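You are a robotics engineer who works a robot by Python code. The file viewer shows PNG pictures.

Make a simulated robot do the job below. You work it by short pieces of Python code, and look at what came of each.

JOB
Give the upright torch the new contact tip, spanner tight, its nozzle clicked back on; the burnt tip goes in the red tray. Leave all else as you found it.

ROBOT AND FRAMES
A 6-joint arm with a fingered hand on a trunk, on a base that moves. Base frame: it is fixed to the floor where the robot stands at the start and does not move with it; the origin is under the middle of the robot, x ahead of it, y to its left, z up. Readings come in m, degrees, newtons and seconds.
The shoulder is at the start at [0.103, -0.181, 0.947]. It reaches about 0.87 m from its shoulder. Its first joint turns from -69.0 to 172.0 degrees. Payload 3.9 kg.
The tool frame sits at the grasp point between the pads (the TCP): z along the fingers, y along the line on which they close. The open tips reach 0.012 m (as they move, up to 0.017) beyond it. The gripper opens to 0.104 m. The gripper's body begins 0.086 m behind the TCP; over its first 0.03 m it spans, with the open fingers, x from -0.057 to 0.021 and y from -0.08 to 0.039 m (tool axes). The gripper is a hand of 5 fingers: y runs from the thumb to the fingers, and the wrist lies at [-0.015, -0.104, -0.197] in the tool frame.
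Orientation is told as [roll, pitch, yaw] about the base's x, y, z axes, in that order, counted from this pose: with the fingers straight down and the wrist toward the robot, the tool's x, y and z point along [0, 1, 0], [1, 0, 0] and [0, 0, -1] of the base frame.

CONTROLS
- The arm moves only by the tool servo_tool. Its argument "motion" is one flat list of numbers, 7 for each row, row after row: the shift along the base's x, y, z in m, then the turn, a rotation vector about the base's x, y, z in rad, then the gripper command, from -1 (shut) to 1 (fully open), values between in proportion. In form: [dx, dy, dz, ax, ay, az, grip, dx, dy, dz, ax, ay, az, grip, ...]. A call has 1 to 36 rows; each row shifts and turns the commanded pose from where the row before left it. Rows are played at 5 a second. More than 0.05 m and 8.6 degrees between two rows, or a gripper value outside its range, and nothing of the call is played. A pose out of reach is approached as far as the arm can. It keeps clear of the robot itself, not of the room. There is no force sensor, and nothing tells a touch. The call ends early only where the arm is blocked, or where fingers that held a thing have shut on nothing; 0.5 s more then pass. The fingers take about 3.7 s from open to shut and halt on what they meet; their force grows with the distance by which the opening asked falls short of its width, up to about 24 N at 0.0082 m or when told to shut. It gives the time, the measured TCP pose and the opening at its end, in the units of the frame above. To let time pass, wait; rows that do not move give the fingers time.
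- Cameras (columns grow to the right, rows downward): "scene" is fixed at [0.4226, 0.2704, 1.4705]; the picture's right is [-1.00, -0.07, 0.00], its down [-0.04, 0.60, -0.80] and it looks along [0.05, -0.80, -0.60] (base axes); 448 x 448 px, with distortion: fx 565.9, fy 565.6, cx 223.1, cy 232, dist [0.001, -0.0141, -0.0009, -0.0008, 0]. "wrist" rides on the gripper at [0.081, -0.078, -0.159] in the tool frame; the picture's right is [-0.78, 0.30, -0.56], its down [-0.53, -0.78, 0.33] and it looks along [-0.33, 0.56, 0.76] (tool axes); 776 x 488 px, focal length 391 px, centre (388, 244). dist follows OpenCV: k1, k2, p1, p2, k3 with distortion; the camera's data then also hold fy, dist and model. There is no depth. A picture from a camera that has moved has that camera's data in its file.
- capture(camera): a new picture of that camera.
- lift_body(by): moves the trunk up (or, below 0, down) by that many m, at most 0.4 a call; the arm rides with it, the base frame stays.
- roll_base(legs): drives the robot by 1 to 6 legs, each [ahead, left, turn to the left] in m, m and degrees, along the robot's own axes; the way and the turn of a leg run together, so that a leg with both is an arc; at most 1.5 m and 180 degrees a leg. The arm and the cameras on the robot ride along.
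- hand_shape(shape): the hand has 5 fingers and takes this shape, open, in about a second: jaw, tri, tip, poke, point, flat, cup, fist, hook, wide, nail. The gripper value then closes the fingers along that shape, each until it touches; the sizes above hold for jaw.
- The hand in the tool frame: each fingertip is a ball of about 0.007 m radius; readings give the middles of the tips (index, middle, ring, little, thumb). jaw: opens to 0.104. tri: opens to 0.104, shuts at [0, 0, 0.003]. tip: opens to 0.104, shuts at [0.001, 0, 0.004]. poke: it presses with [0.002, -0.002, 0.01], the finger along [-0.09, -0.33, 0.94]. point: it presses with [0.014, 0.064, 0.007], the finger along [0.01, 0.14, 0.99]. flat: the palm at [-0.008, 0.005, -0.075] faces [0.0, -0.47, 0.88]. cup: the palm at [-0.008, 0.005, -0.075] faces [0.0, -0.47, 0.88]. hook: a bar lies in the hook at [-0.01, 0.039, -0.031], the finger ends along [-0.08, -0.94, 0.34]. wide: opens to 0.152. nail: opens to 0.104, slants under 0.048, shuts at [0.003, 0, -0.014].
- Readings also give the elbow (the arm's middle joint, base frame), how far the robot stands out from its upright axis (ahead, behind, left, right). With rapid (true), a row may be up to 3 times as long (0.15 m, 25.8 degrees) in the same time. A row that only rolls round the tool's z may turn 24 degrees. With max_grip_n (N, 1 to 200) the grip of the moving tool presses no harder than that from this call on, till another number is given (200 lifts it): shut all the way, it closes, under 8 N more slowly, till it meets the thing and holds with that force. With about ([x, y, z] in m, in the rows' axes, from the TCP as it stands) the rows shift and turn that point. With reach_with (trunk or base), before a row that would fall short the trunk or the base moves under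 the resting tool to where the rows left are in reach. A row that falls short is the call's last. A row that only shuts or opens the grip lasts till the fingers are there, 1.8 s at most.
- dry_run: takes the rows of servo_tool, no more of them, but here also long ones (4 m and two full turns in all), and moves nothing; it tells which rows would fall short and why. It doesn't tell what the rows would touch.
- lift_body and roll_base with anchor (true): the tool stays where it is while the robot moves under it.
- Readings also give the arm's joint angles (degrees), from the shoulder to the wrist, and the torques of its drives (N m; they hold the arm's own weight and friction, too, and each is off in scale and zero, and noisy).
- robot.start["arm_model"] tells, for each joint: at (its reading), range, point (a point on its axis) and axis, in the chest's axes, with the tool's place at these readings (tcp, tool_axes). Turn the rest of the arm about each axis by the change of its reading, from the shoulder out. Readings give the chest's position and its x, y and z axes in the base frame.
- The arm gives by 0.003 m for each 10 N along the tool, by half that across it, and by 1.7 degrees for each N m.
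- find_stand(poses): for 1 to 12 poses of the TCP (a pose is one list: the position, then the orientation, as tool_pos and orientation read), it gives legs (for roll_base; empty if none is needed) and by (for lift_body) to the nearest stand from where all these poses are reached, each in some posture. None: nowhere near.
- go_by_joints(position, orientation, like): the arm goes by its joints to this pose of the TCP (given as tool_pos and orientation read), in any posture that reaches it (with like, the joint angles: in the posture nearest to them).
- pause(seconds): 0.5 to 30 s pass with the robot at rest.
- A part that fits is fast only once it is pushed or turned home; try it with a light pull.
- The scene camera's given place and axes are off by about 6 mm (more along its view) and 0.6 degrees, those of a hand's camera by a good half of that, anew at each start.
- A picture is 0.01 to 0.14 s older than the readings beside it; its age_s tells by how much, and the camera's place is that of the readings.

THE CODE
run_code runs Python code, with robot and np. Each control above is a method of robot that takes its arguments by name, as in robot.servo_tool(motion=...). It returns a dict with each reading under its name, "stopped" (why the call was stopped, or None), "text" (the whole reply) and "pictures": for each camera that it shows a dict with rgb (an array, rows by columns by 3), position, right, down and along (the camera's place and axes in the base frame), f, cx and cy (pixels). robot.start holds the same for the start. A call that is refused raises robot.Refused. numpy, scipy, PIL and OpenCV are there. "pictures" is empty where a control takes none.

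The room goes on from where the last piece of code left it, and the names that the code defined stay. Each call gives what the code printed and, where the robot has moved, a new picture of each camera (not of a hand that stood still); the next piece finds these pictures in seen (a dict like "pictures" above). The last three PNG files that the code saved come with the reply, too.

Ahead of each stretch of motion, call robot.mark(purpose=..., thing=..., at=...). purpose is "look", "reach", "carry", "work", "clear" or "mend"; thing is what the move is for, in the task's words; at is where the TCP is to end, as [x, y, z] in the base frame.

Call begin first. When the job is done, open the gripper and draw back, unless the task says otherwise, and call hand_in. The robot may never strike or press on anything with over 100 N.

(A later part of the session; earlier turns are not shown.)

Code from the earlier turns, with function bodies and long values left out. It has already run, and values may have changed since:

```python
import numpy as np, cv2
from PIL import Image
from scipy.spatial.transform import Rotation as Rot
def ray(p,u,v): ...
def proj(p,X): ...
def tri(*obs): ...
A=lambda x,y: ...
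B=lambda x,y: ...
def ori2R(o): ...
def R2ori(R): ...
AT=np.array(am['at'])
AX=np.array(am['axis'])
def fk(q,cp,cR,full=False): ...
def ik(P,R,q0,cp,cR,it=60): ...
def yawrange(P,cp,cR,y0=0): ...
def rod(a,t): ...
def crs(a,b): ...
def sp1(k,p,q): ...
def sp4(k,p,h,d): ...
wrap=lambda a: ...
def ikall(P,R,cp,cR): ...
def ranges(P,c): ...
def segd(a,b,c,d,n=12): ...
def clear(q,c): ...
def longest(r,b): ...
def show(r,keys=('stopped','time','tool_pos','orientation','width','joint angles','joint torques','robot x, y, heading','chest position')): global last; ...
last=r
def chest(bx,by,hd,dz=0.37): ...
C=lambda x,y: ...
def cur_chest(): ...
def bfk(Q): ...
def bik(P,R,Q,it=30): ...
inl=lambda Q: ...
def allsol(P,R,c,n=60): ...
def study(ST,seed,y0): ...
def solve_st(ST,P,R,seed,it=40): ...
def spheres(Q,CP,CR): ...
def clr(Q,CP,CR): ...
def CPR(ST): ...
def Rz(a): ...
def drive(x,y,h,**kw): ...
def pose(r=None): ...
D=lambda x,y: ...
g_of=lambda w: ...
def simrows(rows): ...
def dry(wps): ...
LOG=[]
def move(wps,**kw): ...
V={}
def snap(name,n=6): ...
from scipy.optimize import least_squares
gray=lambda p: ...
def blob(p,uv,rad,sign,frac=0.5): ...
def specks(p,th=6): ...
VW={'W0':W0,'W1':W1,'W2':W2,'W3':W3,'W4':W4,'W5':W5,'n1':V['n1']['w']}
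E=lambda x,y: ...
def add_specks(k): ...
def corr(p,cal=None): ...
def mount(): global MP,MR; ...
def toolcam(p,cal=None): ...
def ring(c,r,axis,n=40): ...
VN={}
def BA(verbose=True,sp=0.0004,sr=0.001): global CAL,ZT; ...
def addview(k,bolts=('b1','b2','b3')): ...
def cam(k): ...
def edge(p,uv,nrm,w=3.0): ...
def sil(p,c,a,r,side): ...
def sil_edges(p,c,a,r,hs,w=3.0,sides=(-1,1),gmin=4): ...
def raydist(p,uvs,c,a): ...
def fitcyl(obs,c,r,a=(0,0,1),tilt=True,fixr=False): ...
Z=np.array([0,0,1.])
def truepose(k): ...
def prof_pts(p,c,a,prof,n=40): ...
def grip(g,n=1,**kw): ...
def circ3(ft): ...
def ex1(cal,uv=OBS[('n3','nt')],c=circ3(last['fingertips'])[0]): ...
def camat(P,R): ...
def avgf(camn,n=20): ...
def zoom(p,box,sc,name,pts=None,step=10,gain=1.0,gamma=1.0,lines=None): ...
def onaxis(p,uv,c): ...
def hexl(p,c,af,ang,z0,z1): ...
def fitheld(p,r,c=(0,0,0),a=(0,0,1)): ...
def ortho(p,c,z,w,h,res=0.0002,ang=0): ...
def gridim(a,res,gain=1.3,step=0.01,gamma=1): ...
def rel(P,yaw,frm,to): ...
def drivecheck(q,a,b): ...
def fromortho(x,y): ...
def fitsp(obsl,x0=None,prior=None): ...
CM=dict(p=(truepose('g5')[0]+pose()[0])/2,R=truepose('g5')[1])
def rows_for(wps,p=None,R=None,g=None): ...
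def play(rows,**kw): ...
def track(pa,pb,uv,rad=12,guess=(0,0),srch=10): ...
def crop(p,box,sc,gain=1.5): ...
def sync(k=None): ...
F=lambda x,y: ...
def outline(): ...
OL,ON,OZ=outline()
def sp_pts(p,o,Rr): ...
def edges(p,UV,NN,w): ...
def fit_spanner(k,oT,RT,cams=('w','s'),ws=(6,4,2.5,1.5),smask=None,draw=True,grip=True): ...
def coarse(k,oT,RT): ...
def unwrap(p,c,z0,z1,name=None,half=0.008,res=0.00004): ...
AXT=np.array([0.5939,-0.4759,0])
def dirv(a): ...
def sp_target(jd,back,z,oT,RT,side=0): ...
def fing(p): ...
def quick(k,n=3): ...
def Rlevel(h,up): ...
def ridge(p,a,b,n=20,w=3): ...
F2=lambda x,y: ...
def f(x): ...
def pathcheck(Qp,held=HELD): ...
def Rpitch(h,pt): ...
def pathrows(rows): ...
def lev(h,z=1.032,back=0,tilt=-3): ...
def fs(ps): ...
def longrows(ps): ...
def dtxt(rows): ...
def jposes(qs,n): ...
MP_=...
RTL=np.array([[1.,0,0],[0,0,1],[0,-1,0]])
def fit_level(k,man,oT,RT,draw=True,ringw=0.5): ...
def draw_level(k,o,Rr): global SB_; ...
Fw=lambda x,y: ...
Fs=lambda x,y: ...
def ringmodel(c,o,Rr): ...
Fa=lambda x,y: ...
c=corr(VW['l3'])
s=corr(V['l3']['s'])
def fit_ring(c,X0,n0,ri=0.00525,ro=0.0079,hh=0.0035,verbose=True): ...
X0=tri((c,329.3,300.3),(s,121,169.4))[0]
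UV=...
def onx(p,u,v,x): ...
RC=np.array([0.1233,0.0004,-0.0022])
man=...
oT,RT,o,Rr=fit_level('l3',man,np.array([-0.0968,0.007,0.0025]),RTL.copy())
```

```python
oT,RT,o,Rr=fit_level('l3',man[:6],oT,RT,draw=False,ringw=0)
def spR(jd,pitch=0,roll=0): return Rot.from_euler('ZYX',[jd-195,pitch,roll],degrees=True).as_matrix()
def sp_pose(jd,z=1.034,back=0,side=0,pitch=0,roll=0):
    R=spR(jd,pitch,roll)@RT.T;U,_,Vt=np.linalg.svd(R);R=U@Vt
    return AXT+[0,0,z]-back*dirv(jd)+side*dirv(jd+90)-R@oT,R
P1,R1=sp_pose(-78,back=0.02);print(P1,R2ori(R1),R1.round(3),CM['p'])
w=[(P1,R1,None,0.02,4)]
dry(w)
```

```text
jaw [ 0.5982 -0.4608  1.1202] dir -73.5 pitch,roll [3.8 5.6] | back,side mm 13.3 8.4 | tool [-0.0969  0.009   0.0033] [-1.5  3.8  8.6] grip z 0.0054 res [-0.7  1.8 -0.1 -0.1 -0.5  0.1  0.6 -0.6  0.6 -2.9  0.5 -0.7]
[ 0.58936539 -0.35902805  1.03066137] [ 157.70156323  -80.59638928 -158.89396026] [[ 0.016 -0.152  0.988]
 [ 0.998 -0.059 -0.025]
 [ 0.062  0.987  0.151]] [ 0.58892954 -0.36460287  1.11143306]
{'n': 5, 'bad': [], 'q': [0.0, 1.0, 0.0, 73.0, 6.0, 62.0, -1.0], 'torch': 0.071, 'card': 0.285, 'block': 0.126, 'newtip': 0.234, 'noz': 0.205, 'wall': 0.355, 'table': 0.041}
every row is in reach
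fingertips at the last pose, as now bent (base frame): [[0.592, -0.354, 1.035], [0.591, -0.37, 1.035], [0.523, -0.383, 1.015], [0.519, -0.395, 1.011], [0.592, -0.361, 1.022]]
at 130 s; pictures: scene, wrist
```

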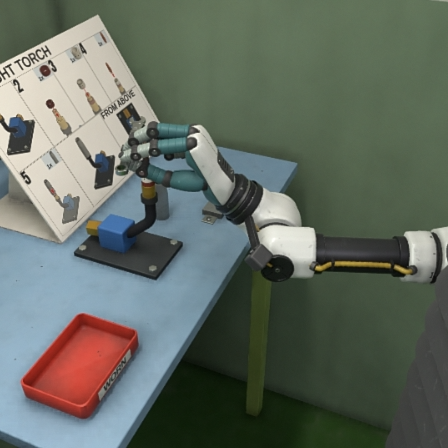

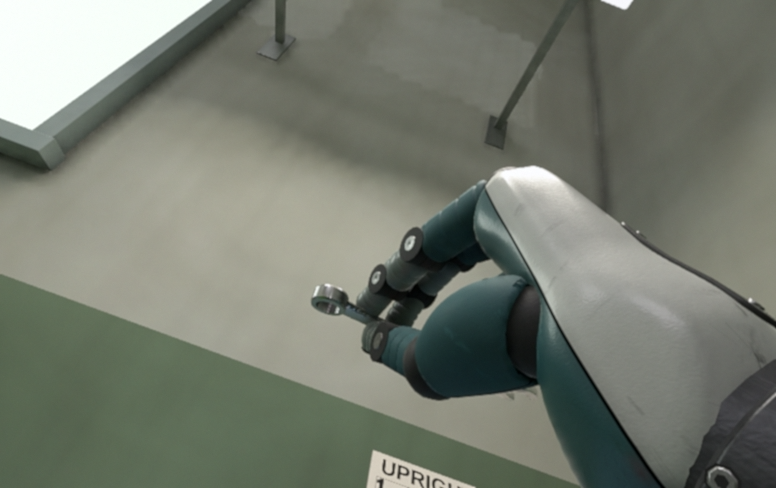

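```python
p,R=truepose('l3');o=np.array([0.5982,-0.4605,1.1200]);Rr=spR(-73.5,3.5,0)
oT=R.T@(o-p);RT=R.T@Rr;print(oT)
P1,R1=sp_pose(-78,back=0.02);print(P1,R1.round(3))
w=[(P1,R1,None,0.02,4)]
print(simrows(rows_for(w)))
robot.mark(purpose='reach',thing='burnt tip, with the spanner',at=sp_pose(-78)[0].round(3).tolist())
move(w);snap('l4',12);VW['l4']=V['l4']['w']
c=corr(VW['l4']);s=corr(V['l4']['s']);p,R=truepose('l4');o=p+R@oT;Rr=R@RT;print(o,p,pose()[0])
def draw_eng(k,o,Rr,hexa=42,ax=None):
    ax=AXT if ax is None else ax
    for cn,nm,hw,hh,sc in(('w','a.png',45,35,9),('s','b.png',20,24,18)):
        c=corr(V[k][cn]);m=OL[:,0]<0.013;UV=proj(c,o+np.c_[OL,OZ[:,1 if cn=='w' else 0]][m]@Rr.T);u,v=proj(c,(o+ax+[0,0,1.036])/2).astype(int);B=(u-hw,v-hh,u+hw,v+hh)
        L=hexl(c,ax,0.010,hexa,1.0245,1.0385)+[proj(c,[ax+[0,0,1.02],ax+[0,0,1.056]])]
        zoom(c,B,sc,nm,gain=1.25,step=5);a=np.array(Image.open(nm));zoom(c,B,sc,nm,UV,gain=1.25,lines=L,step=5);Image.fromarray(np.hstack([a,np.array(Image.open(nm))])).save(nm)
draw_eng('l4',o,Rr)
```

```text
[-0.09662663  0.00875977  0.00338949]
[ 0.58900001 -0.35930815  1.03087444] [[ 0.022 -0.055  0.998]
 [ 0.998 -0.059 -0.026]
 [ 0.06   0.997  0.053]]
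{'n': 5, 'bad': [], 'q': [-3.0, 1.0, 0.0, 81.0, 7.0, 53.0, -3.0], 'torch': 0.072, 'card': 0.29, 'block': 0.133, 'newtip': 0.237, 'noz': 0.209, 'wall': 0.353, 'table': 0.061}
stopped: None | time: 131.0 | tool_pos: [0.5881, -0.3592, 1.0328] | orientation: [134.2, -85.3, -135.4] | width: 0.0001 | joint angles: [-3.1, 1.4, 0.0, 80.8, 6.8, 52.8, -2.6] | joint torques: [7.24, 1.01, -0.2, 7.53, -1.06, 0.87, 0.0]
  dev mm [-0.9  0.1  1.9] deg [-0.1 -0.2  0.2] tips [[0.0086, 0.005, 0.0041], [-0.0093, 0.0048, 0.0034], [-0.0003, -0.0084, 0.0033]]
[ 0.58883087 -0.45562676  1.03470998] [ 0.58820779 -0.35860383  1.03139361] [ 0.5881 -0.3592  1.0328]
at 131 s; pictures: scene, wrist, a.png, b.png
```

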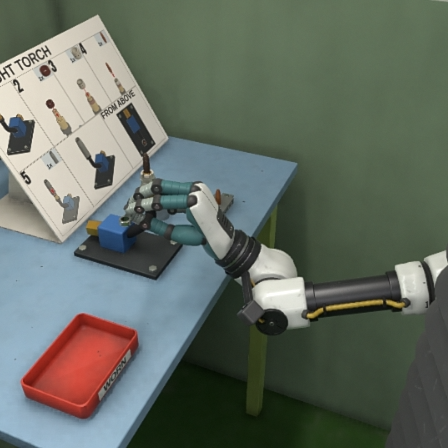

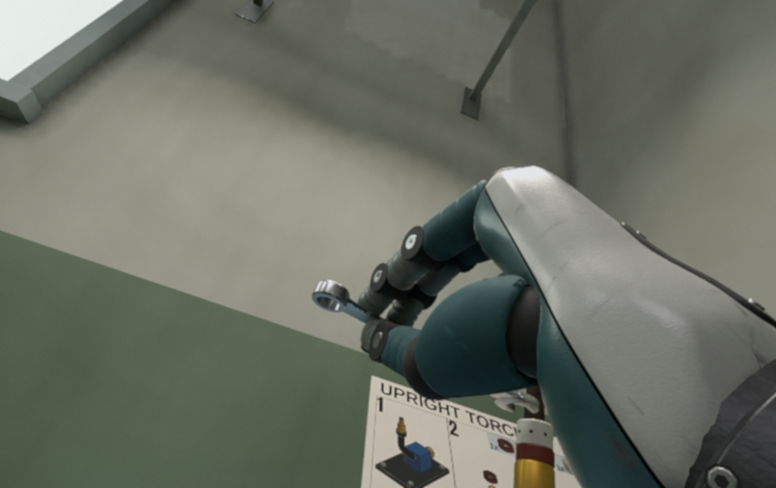

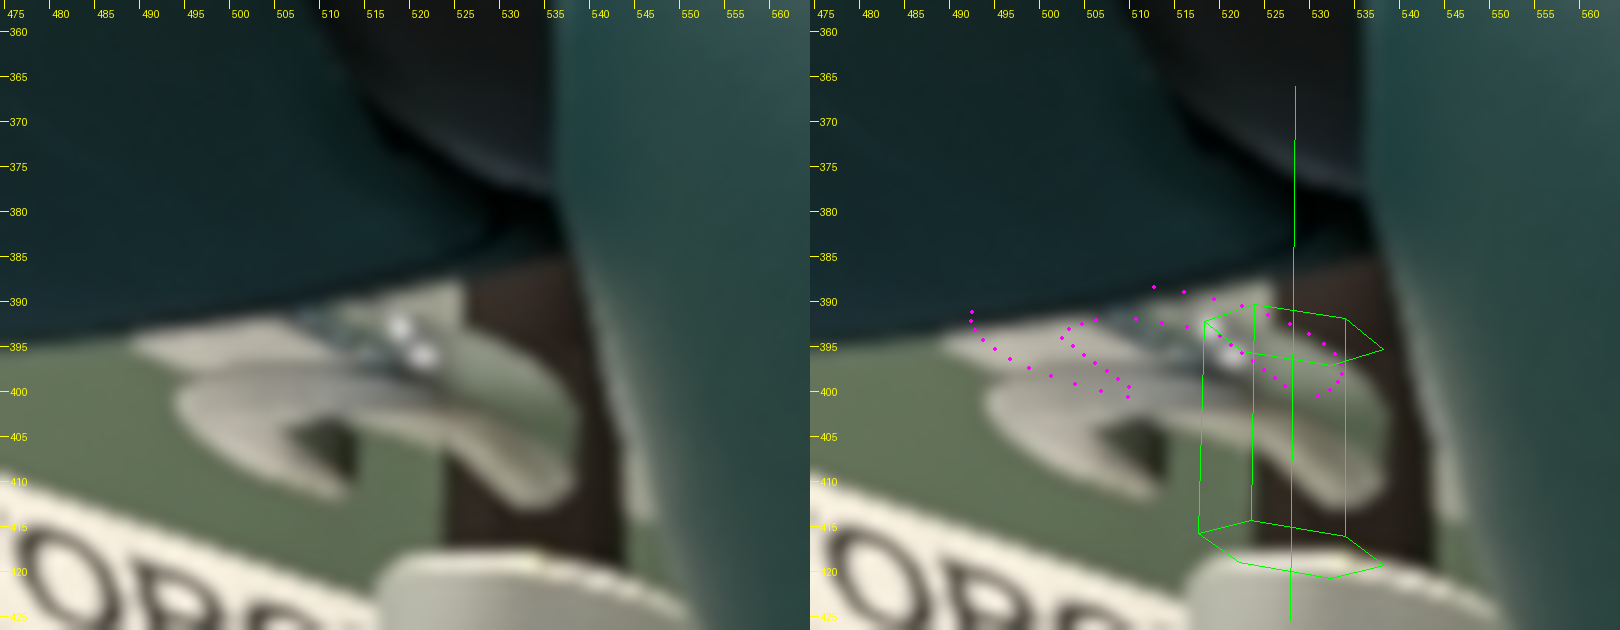

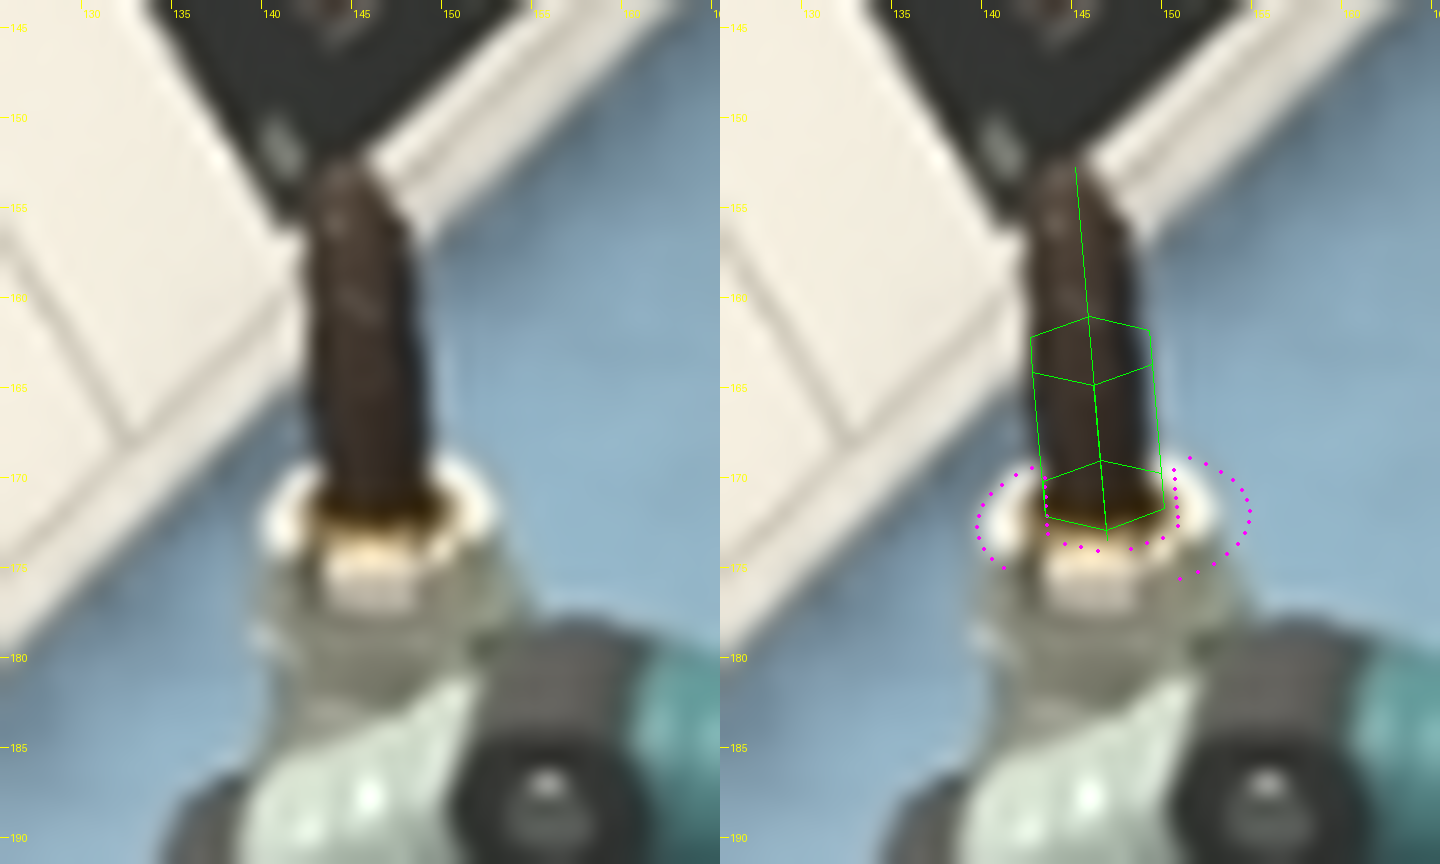

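```python
def circ(c,ax,r,z,n=48):
    a=np.linspace(0,2*np.pi,n+1);return proj(c,np.c_[ax[0]+r*np.cos(a),ax[1]+r*np.sin(a),np.full(n+1,z)])
def shifted(c,d): return dict(c,cx=c['cx']+d[0],cy=c['cy']+d[1])
def draw_eng(C_,o,Rr,hexa=42,gain=1.3):
    for cn,nm,hw,hh,sc in(('w','a.png',38,34,11),('s','b.png',18,22,20)):
        c=C_[cn];m=OL[:,0]<0.022;UV=proj(c,o+np.c_[OL,OZ[:,1 if cn=='w' else 0]][m]@Rr.T);u,v=proj(c,(o+AXT+[0,0,1.02 if cn=='w' else 1.036])/2).astype(int);B=(u-hw,v-hh,u+hw,v+hh)
        L=hexl(c,AXT,0.010,hexa,1.0245,1.0385)+[proj(c,[AXT+[0,0,1.02],AXT+[0,0,1.056]]),circ(c,AXT,0.0105,1.0235)]
        zoom(c,B,sc,nm,gain=gain,step=5,gamma=.8);a=np.array(Image.open(nm));zoom(c,B,sc,nm,UV,gain=gain,lines=L,step=5,gamma=.8);Image.fromarray(np.hstack([a,np.array(Image.open(nm))])).save(nm)
def fit_man(C_,man,o,Rr,prior=8):
    def f(x):
        R2=Rr@cv2.Rodrigues(x[3:])[0]
        return np.r_[np.concatenate([(proj(C_[cn],o+x[:3]+R2@MP_[n])-uv)*(1.5 if cn[0]=='s' else 1) for cn,n,uv in man]),x[3]*prior]
    s_=least_squares(f,np.zeros(6),x_scale=[.001]*3+[.02]*3);o=o+s_.x[:3];Rr=Rr@cv2.Rodrigues(s_.x[3:])[0]
    e=Rot.from_matrix(Rr).as_euler('ZYX',degrees=True);jd=wrap(e[0]+195)
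    print('jaw',o.round(4),'dir',jd.round(1),'pitch,roll',e[1:].round(1),'| back,side mm',(-(o-AXT)@dirv(jd)*1000).round(1),((o-AXT)@dirv(jd+90)*1000).round(1),'res',s_.fun.round(1))
    return o,Rr
print(track(V['l3']['w'],V['l4']['w'],(329,300),20),track(V['l3']['s'],V['l4']['s'],(121,169),7,(6,53),5))
C_={'w':shifted(c,(5.8,2)),'s':shifted(s,(-0.4,0)),'w0':c}
MP_['apex_b']=MP_['apex_t']-[0,0,.0045]
zoom(c,(305,270,365,320),12,'c.png',step=5,gain=1.3);a=np.array(Image.open('c.png'));zoom(s,(115,208,140,233),24,'c.png',step=5,gain=1.3);Image.fromarray(np.hstack([a,np.array(Image.open('c.png'))])).save('c.png')
draw_eng(C_,o+[0,0.001,-0.006],spR(-78,-3.5,0))
```

```text
(array([ 1.1, -3.7]), 0.89) (array([ 3.9, 51. ]), 0.61)
at 131 s; pictures: c.png, a.png, b.png
```

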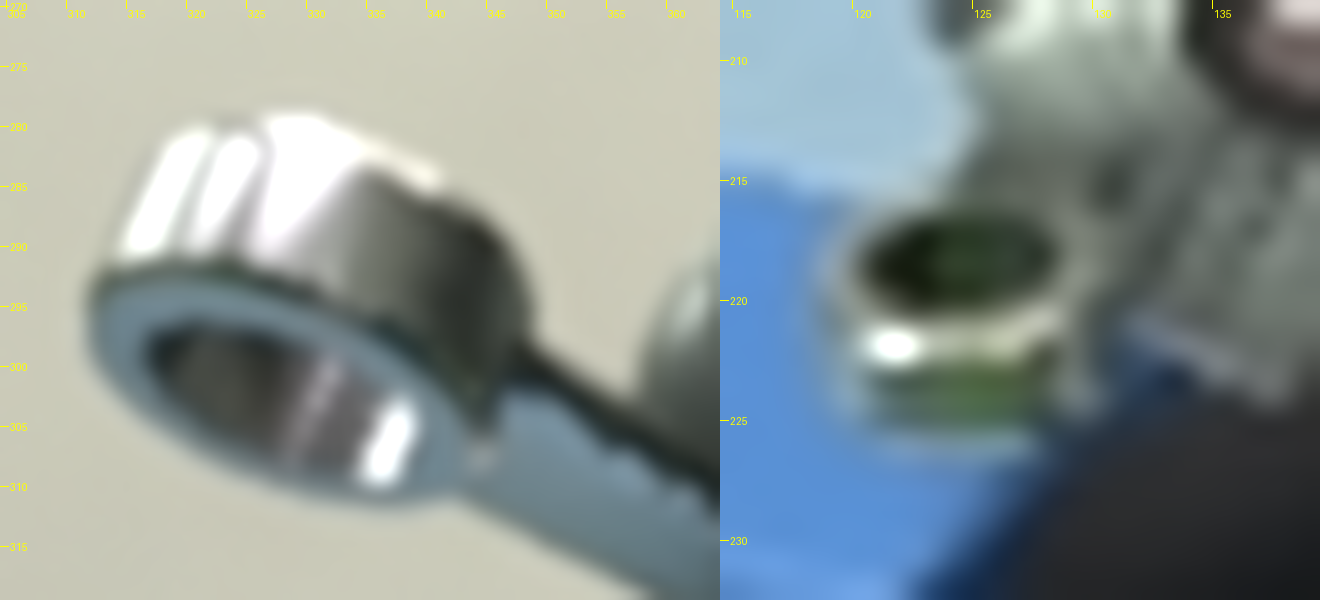

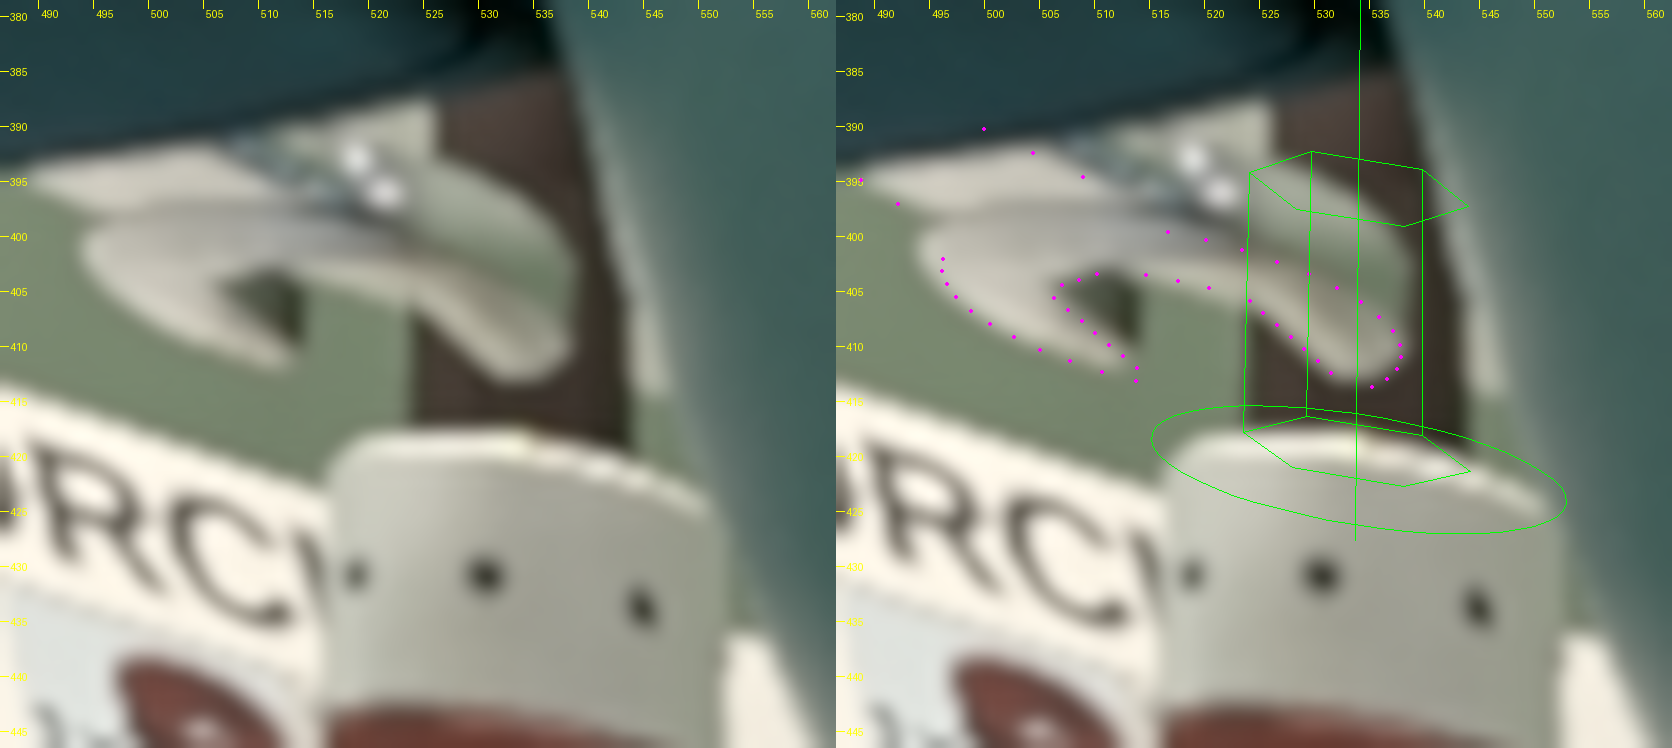

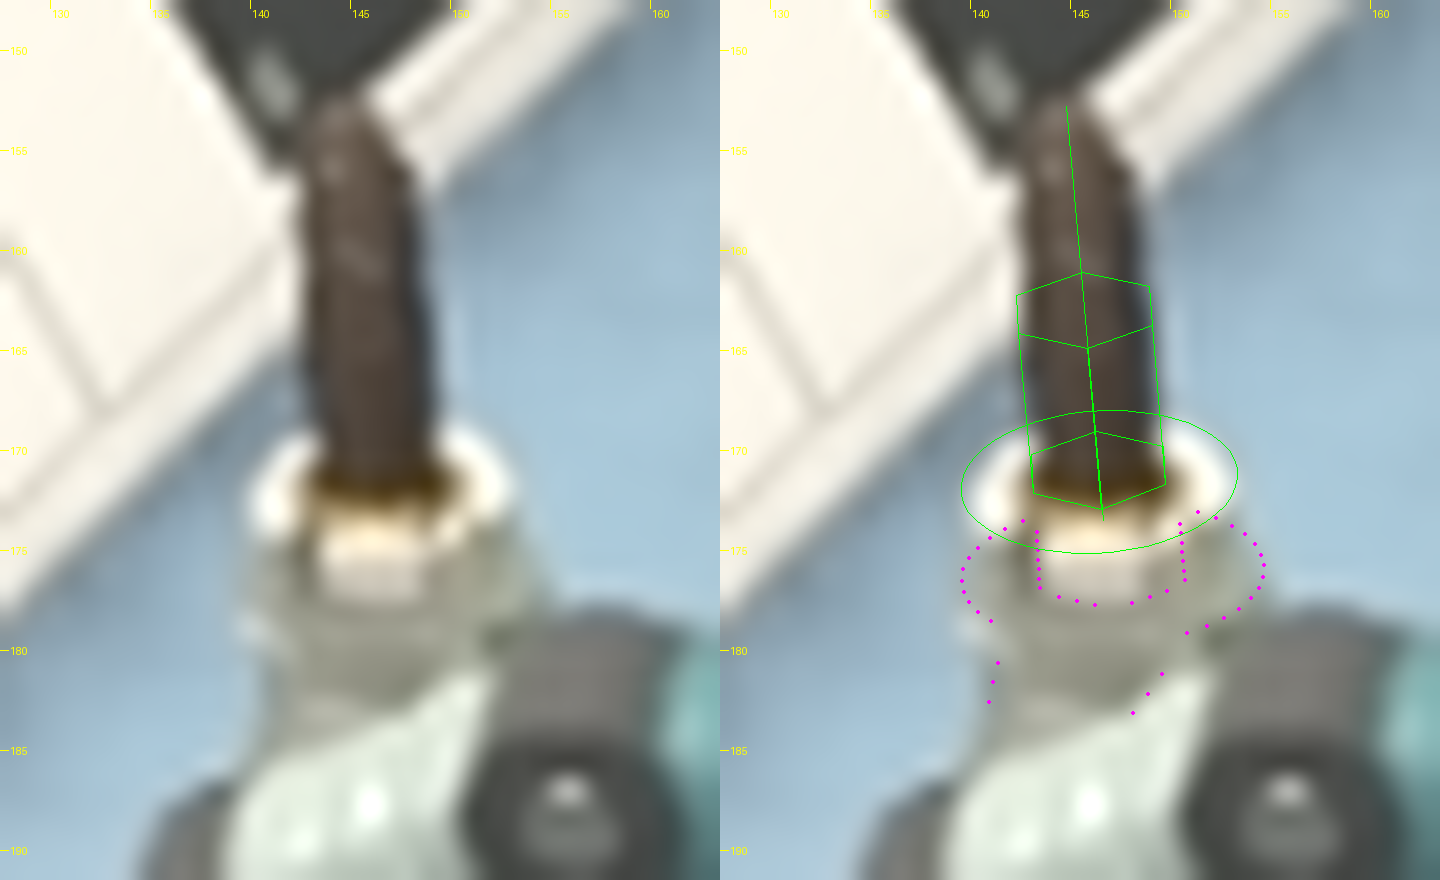

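```python
o1=o+[0,0.001,-0.006];R1_=spR(-78,-3.5,0);MP_['o']=np.zeros(3)
man=[('w','o',proj(C_['w'],o1)+[-0.6,-0.4]),('s','o',proj(C_['s'],o1)+[0,0.2]),('w','ring_b',(328.1,303.2)),('s','ring_t',(124.4,218.6))]
o,Rr=fit_man(C_,man,o1,R1_)
man[2]=('w0',)+man[2][1:];o,Rr=fit_man(C_,man,o1,R1_)
def hold(o,Rr):
    global oT,RT
    oT=CM['R'].T@(o-CM['p']);RT=CM['R'].T@Rr
hold(o,Rr);print(oT)
w=[(*sp_pose(-78,1.0325,0.016,pitch=-1),None,0.005,2),(*sp_pose(-78,1.0325,0.009,pitch=-1),None,0.0025,2)]
print(rows_for(w).round(4),simrows(rows_for(w)))
```

```text
jaw [ 0.5887 -0.4539  1.0287] dir -78.9 pitch,roll [-3.9 -2.1] | back,side mm 22.5 -0.9 res [-0.  -0.   0.   0.1  0.3 -0.1 -0.4  0.5 -0.3]
jaw [ 0.5898 -0.4559  1.0291] dir -78.0 pitch,roll [-3.5  5. ] | back,side mm 20.4 0.1 res [ 0.7  0.7 -0.8 -1.3 -1.  -0.3  0.7 -0.2  0.7]
[-0.0965115   0.00381025  0.00318906]
[[ 0.0004 -0.0014 -0.0004 -0.0158 -0.0285 -0.001  -1.    ]
 [ 0.0004 -0.0014 -0.0004 -0.0158 -0.0285 -0.001  -1.    ]
 [ 0.0004 -0.0014 -0.0004 -0.0158 -0.0285 -0.001  -1.    ]
 [ 0.0005 -0.0023  0.      0.      0.      0.     -1.    ]
 [ 0.0005 -0.0023  0.      0.      0.      0.     -1.    ]
 [ 0.0005 -0.0023  0.      0.      0.      0.     -1.    ]] {'n': 6, 'bad': [], 'q': [1.0, 3.0, 0.0, 73.0, 6.0, 62.0, -2.0], 'torch': 0.065, 'card': 0.28, 'block': 0.12, 'newtip': 0.224, 'noz': 0.195, 'wall': 0.376, 'table': 0.037}
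at 131 s; pictures: none, as the robot has not moved
```

```python
man[2]=('w',)+man[2][1:];o,Rr=fit_man(C_,man,o1,R1_);hold(o,Rr)
w=[(*sp_pose(-78,1.0325,0.016,-0.0001,pitch=-1,roll=-2),None,0.005,2),(*sp_pose(-78,1.0325,0.008,-0.0001,pitch=-1,roll=-2),None,0.003,2)]
move(w)
def look(k,n=10):
    snap(k,n);VW[k]=V[k]['w'];return corr(VW[k]),corr(V[k]['s'])
REFW=('l4',(530.5,438),C_['w'])
XREF=None
def wfix(k):
    # shift the wrist camera so that the diffuser's edges and the red ring's top match
    c=corr(VW[k]);d=np.zeros(2);v=(AXT-c['position'])[:2];v/=np.linalg.norm(v);n=np.array([-v[1],v[0],0]);v=np.r_[v,0]
    g=proj(c,AXT+[0,0,1.012]-0.0105*v)-proj(corr(VW['l4']),AXT+[0,0,1.012]-0.0105*v)
    t,q=track(VW['l4'],VW[k],(532,440),14,tuple(np.round(g)),10)
    d=np.array([5.8,2])+t-g;print('wrist shift',d.round(1),q);return shifted(c,d)
c,s=look('l5');C_={'w':wfix('l5'),'s':shifted(s,(-0.4,0))}
print('ring',track(VW['l4'],VW['l5'],(330,296),20),'prong',track(VW['l4'],VW['l5'],(504,405),9,srch=14))
o=CM['p']+CM['R']@oT;Rr=CM['R']@RT;draw_eng(C_,o,Rr)
```

```text
jaw [ 0.5887 -0.4539  1.0287] dir -78.9 pitch,roll [-3.9 -2.1] | back,side mm 22.5 -0.9 res [-0.  -0.   0.   0.1  0.3 -0.1 -0.4  0.5 -0.3]
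stopped: None | time: 132.3 | tool_pos: [0.5894, -0.3745, 1.0309] | orientation: [162.2, -86.9, -162.7] | width: 0.0001 | joint angles: [-2.8, 4.5, 0.0, 79.5, 6.7, 53.3, -1.5] | joint torques: [7.34, 1.88, -0.01, 7.75, -0.91, 0.84, -0.09]
  dev mm [-1.6 -1.   0.9] deg [ 0.4 -0.1 -0.1] tips [[0.0086, 0.005, 0.0041], [-0.0093, 0.0048, 0.0034], [-0.0003, -0.0084, 0.0033]]
wrist shift [4.7 3.8] 0.97
ring (array([-0.1,  0.5]), 0.98) prong (array([-1.5, -2.6]), 0.91)
at 132 s; pictures: scene, wrist, a.png, b.png
```

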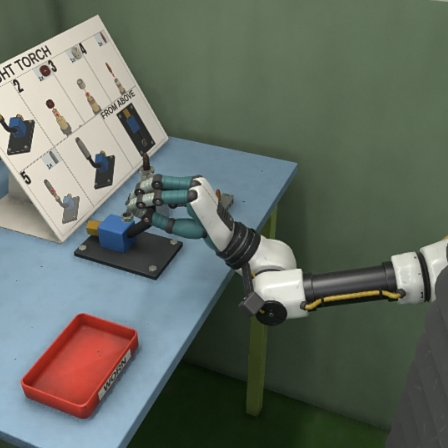

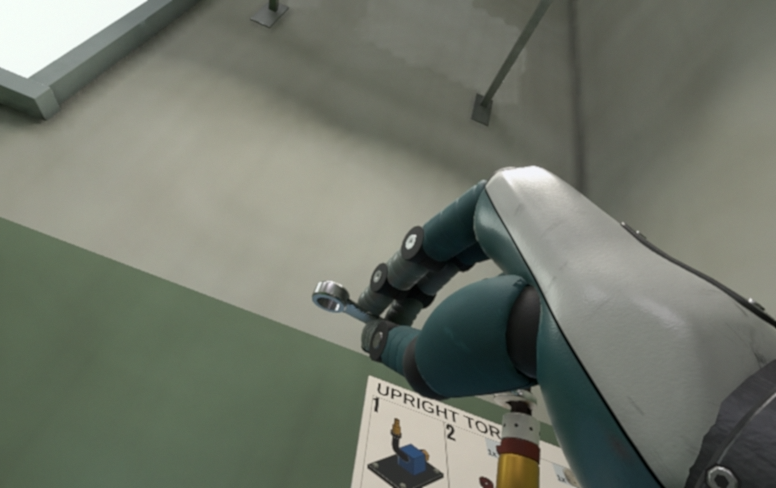

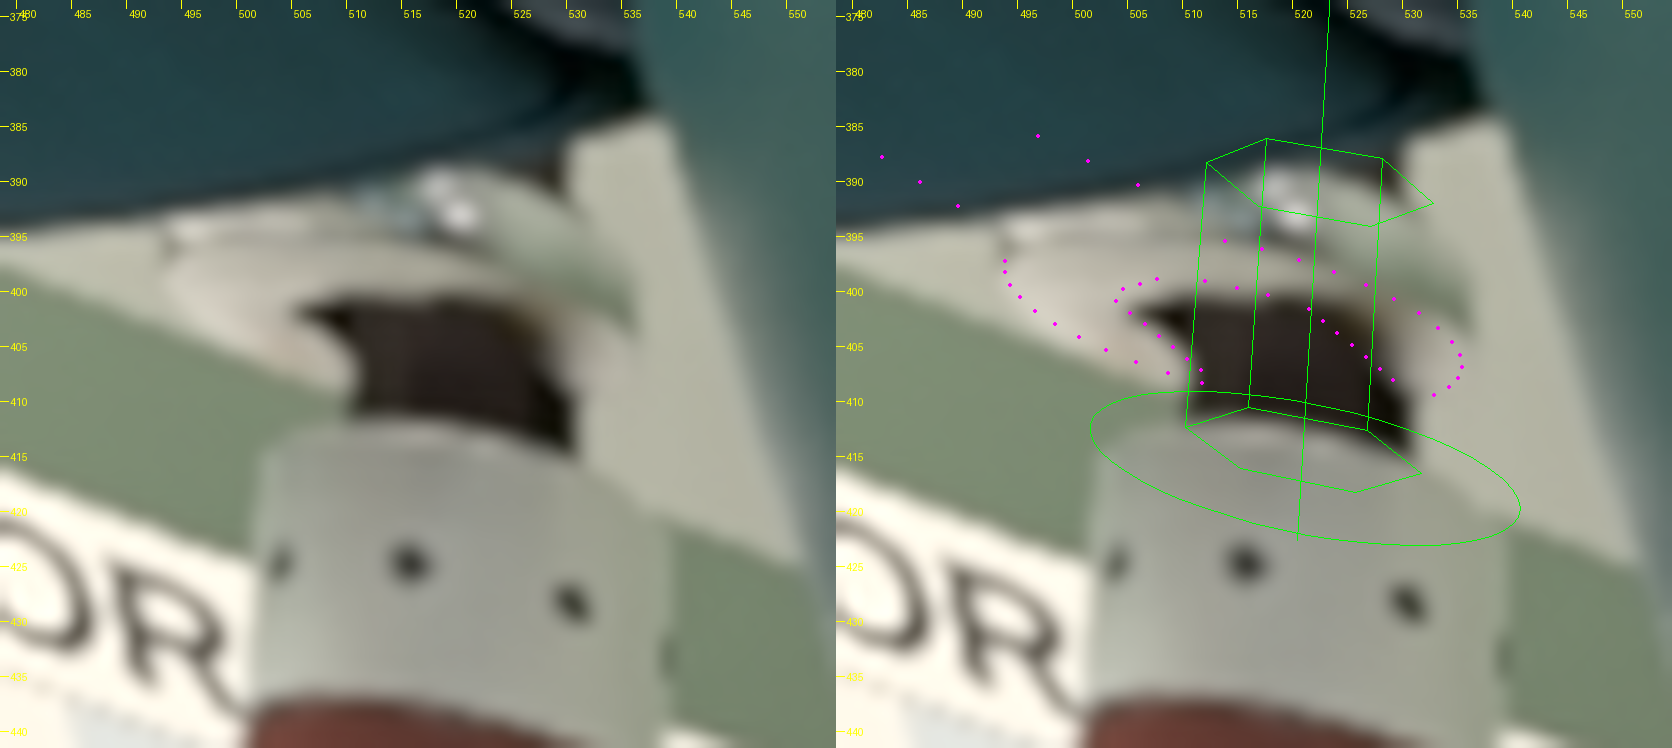

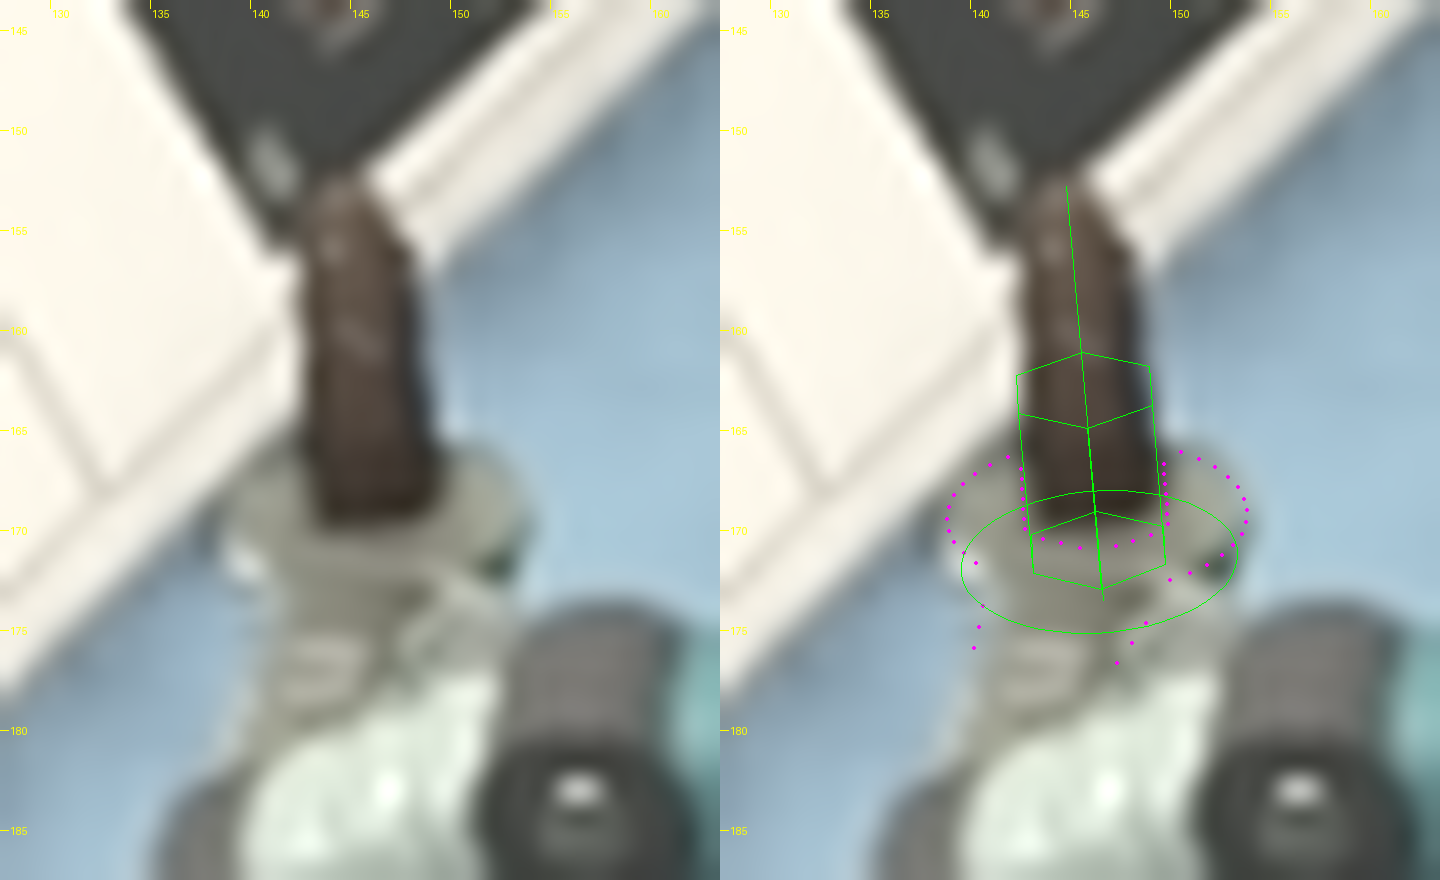

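```python
move([(*sp_pose(-78,1.033,0.0005,-0.0001,pitch=-1,roll=-2),None,0.003,2)])
c,s=look('l6');C_={'w':wfix('l6'),'s':shifted(s,(-0.4,0))}
print('ring',track(VW['l4'],VW['l6'],(330,296),20),'prong',track(VW['l4'],VW['l6'],(504,405),9,srch=14))
o=CM['p']+CM['R']@oT;Rr=CM['R']@RT;draw_eng(C_,o,Rr)
for a in(10,20,30,40):
    w=[(*sp_pose(-78+b,1.033,0.0005,-0.0001,pitch=-1,roll=-2),None,0.01,2.5) for b in np.arange(2.5,a+.1,2.5)];print(a,simrows(rows_for(w)))
```

```text
stopped: None | time: 133.1 | tool_pos: [0.5928, -0.3812, 1.0309] | orientation: [164.2, -87.0, -164.6] | width: 0.0001 | joint angles: [-2.5, 5.5, 0.0, 78.8, 7.4, 53.6, -1.2] | joint torques: [8.43, 4.27, -0.11, 6.94, -0.24, 1.01, -0.16]
  dev mm [ 0.3 -0.4  0.4] deg [ 0.2 -0.1  0. ] tips [[0.0086, 0.005, 0.0041], [-0.0093, 0.0048, 0.0034], [-0.0003, -0.0084, 0.0033]]
wrist shift [3.5 2.3] 0.97
ring (array([-1.4,  0. ]), 0.97) prong (array([-3.4, -2.6]), 0.7)
10 {'n': 5, 'bad': [], 'q': [-4.0, 10.0, 0.0, 77.0, 2.0, 57.0, 12.0], 'torch': 0.055, 'card': 0.282, 'block': 0.121, 'newtip': 0.189, 'noz': 0.179, 'wall': 0.331, 'table': 0.052}
20 {'n': 12, 'bad': [], 'q': [-4.0, 15.0, 0.0, 74.0, -3.0, 63.0, 24.0], 'torch': 0.055, 'card': 0.282, 'block': 0.121, 'newtip': 0.161, 'noz': 0.169, 'wall': 0.307, 'table': 0.047}
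30 {'n': 18, 'bad': [], 'q': [-3.0, 19.0, 0.0, 68.0, -7.0, 71.0, 35.0], 'torch': 0.055, 'card': 0.282, 'block': 0.121, 'newtip': 0.131, 'noz': 0.158, 'wall': 0.288, 'table': 0.037}
40 {'n': 23, 'bad': [], 'q': [0.0, 22.0, 0.0, 61.0, -11.0, 81.0, 45.0], 'torch': 0.054, 'card': 0.282, 'block': 0.121, 'newtip': 0.1, 'noz': 0.145, 'wall': 0.27, 'table': 0.021}
at 133 s; pictures: scene, wrist, a.png, b.png
```

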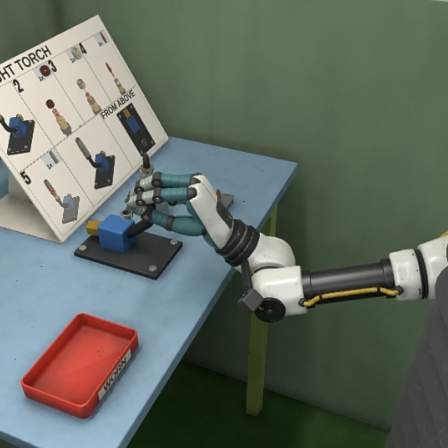

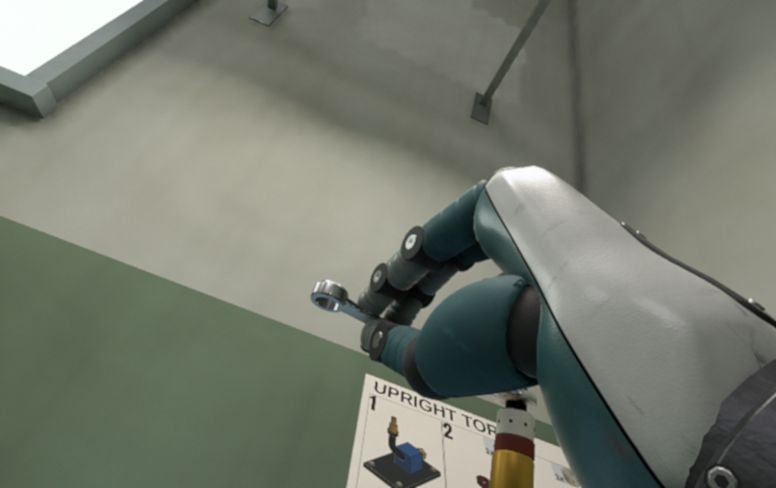

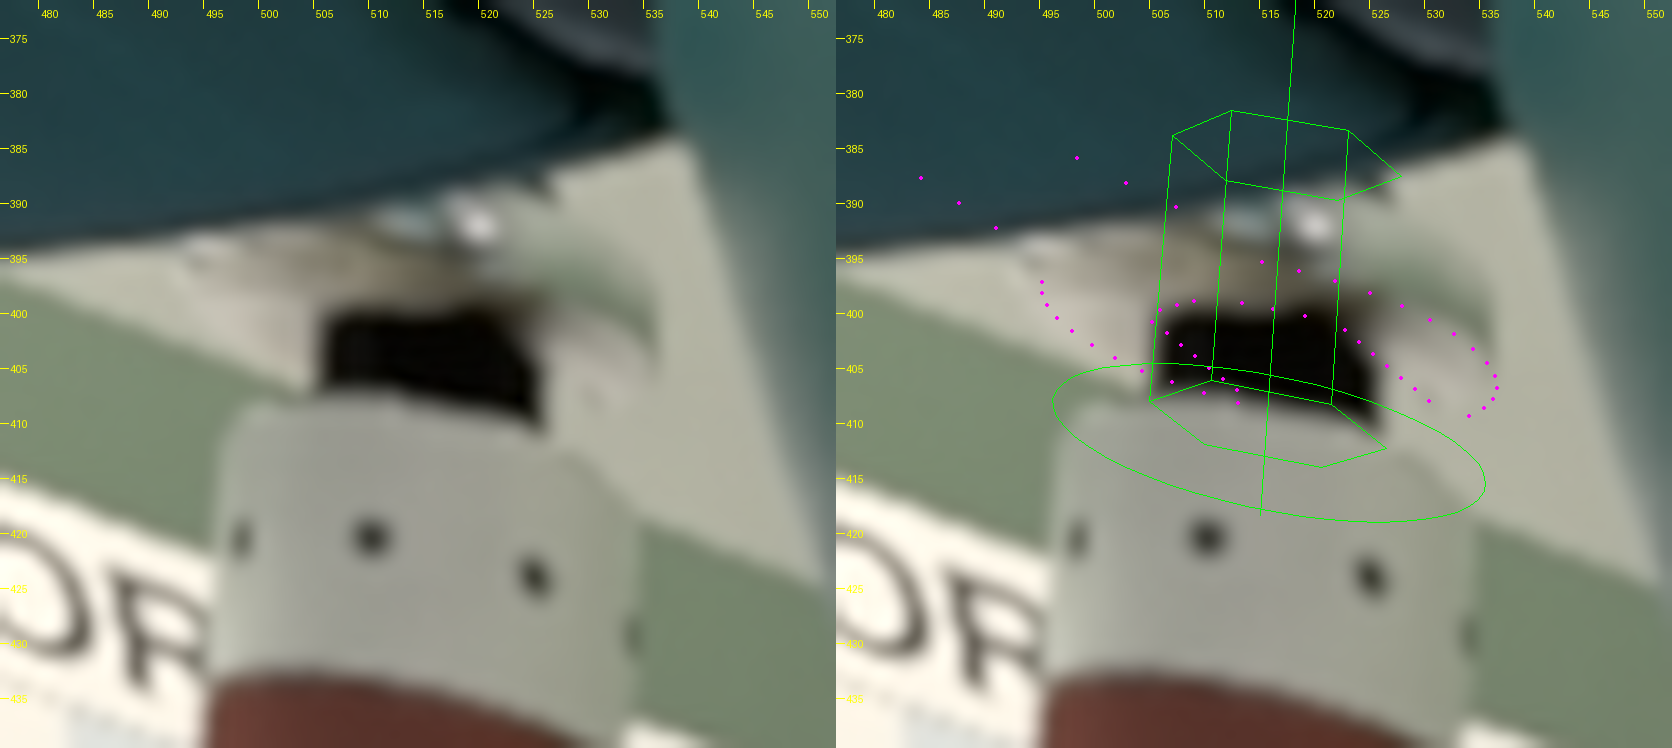

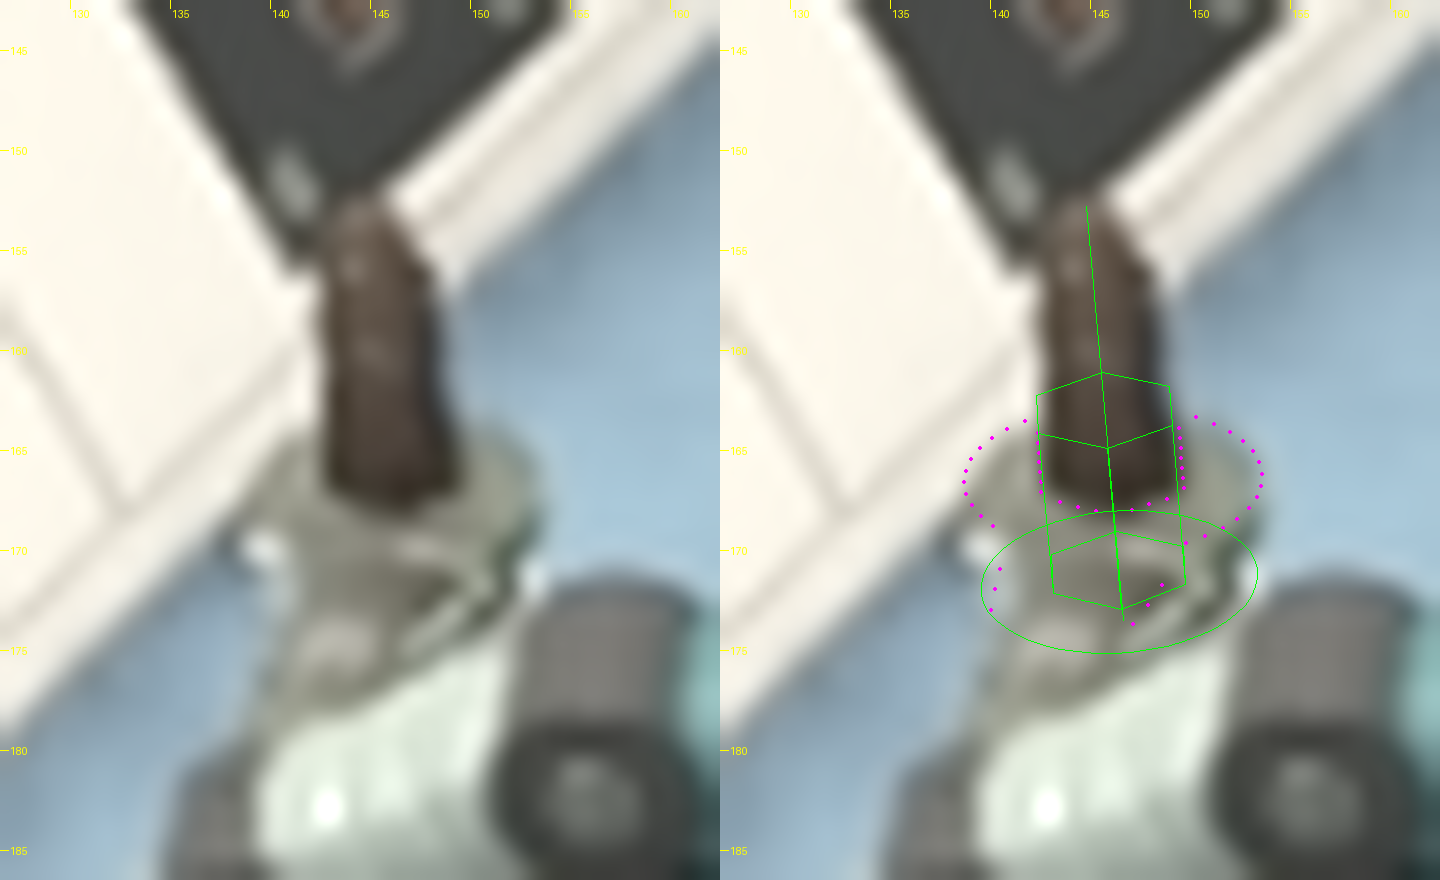

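```python
def gfeat(r):
    q=r['joint angles'];cp=np.array(r['chest position']);cR=np.array(r['chest axes']).T
    P,Rt,pts,axs=fk(q,cp,cR,True);R=np.eye(3);Rs=[]
    for i in range(7):
        if i!=2:R=R@cv2.Rodrigues(AX[i]/np.linalg.norm(AX[i])*np.radians(q[i]-AT[i]))[0]
        Rs.append(cR@R)
    A=np.zeros((7,21))
    for i in range(7):
        for j in range(i,7):
            if j!=2:A[i,3*j:3*j+3]=np.cross(Z,axs[i])@Rs[j]
    return A,P,Rt,pts,axs
JJ=[0,1,3,4,5,6]
def gfit():
    global GP
    A=np.array([gfeat(r)[0] for _,r in LOG]);T=np.array([r['joint torques'] for _,r in LOG]);sg=np.array([.25,.25,1,.2,.1,.08,.08])
    f=lambda x:np.r_[(((A@x[:21])*(1+x[21:28])+x[28:]-T)/sg)[:,JJ].ravel(),x[21:28]/0.05,x[:21]*0.01,x[28:]*0.5]
    s_=least_squares(f,np.r_[np.linalg.lstsq(A.reshape(-1,21),T.ravel(),rcond=1e-4)[0],np.zeros(14)],loss='cauchy');GP=s_.x
    res=T-((A@GP[:21])*(1+GP[21:28])+GP[28:]);print('mad',(1.48*np.median(np.abs(res),0)).round(2),GP[21:].round(2));return res
res=gfit()
def force(r=None,at=None,torque=False):
    r=r or last;A,P,Rt,pts,axs=gfeat(r);t=((np.array(r['joint torques'])-GP[28:])/(1+GP[21:28])-A@GP[:21]);X=P if at is None else at
    J=np.cross(axs,X-pts);w=1/np.array([.3,.3,100,.25,.1,.1,.1])
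    if torque:
        M=np.vstack([np.c_[J,axs]*w[:,None],np.c_[np.zeros((3,3)),np.eye(3)*2]]);return -np.linalg.lstsq(M,np.r_[t*w,0,0,0],rcond=None)[0].round(2)
    return -np.linalg.lstsq(J*w[:,None],t*w,rcond=None)[0].round(1)
for (_,r),e in list(zip(LOG,res))[-16:]:print(r['time'],e.round(2),force(r))
```

```text
mad [0.53 0.32 0.22 0.27 0.08 0.07 0.05] [-0.01 -0.1   0.    0.03  0.01 -0.   -0.    0.15 -0.12  0.   -0.68  0.05  0.   -0.07]
99.0 [ 0.59 -0.09 -0.19  0.28  0.   -0.07  0.04] [ 0.4  0.1 -1.3]
100.1 [ 0.8  -0.3  -0.18 -0.25  0.01 -0.08  0.05] [ 0.4 -0.1 -1. ]
101.6 [ 0.01  0.48 -0.18  0.09  0.09  0.05  0.05] [-0.1  0.2 -0.1]
105.1 [-0.13  0.06 -0.1   0.35 -0.04  0.01 -0.04] [ 0.4 -0.1 -0.5]
105.8 [ 0.76 -0.27 -0.22 -0.22 -0.01  0.06 -0.03] [-0.7  0.  -0.1]
106.8 [ 0.8  -0.14 -0.22 -0.2   0.03 -0.02 -0.03] [-0.1 -0.1 -0.4]
107.3 [-0.03  0.16 -0.04 -0.21 -0.04  0.03 -0.  ] [-0.4  0.4  0.3]
112.1 [-0.2   0.74 -0.17  0.21  0.08  0.11  0.03] [-0.   0.4 -0.5]
113.9 [-0.35  0.8  -0.25  0.18 -0.02  0.04  0.04] [ 0.2  0.7 -0.4]
116.8 [ 0.58  0.31 -0.06  0.15  0.03  0.    0.01] [-0.   0.2 -1. ]
118.8 [ 0.98 -0.15 -0.13 -0.01 -0.01 -0.03  0.01] [-0.1 -0.  -1. ]
123.2 [ 0.91  0.84 -0.16  0.01  0.12  0.03 -0.04] [ 2.   1.5 -1.8]
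129.6 [-0.05  0.3  -0.07  0.29  0.03 -0.04 -0.05] [-0.1  0.7 -0.2]
131.0 [-0.08 -0.08 -0.2   0.05 -0.08 -0.01  0.03] [ 0.1 -0.5  0. ]
132.3 [-0.03 -0.14 -0.01  0.33  0.02 -0.05 -0.06] [-0.2 -0.  -0.1]
133.1 [ 1.    1.91 -0.11 -0.44  0.68  0.12 -0.13] [-1.3  5.4 -0.8]
at 133 s; pictures: none, as the robot has not moved
```

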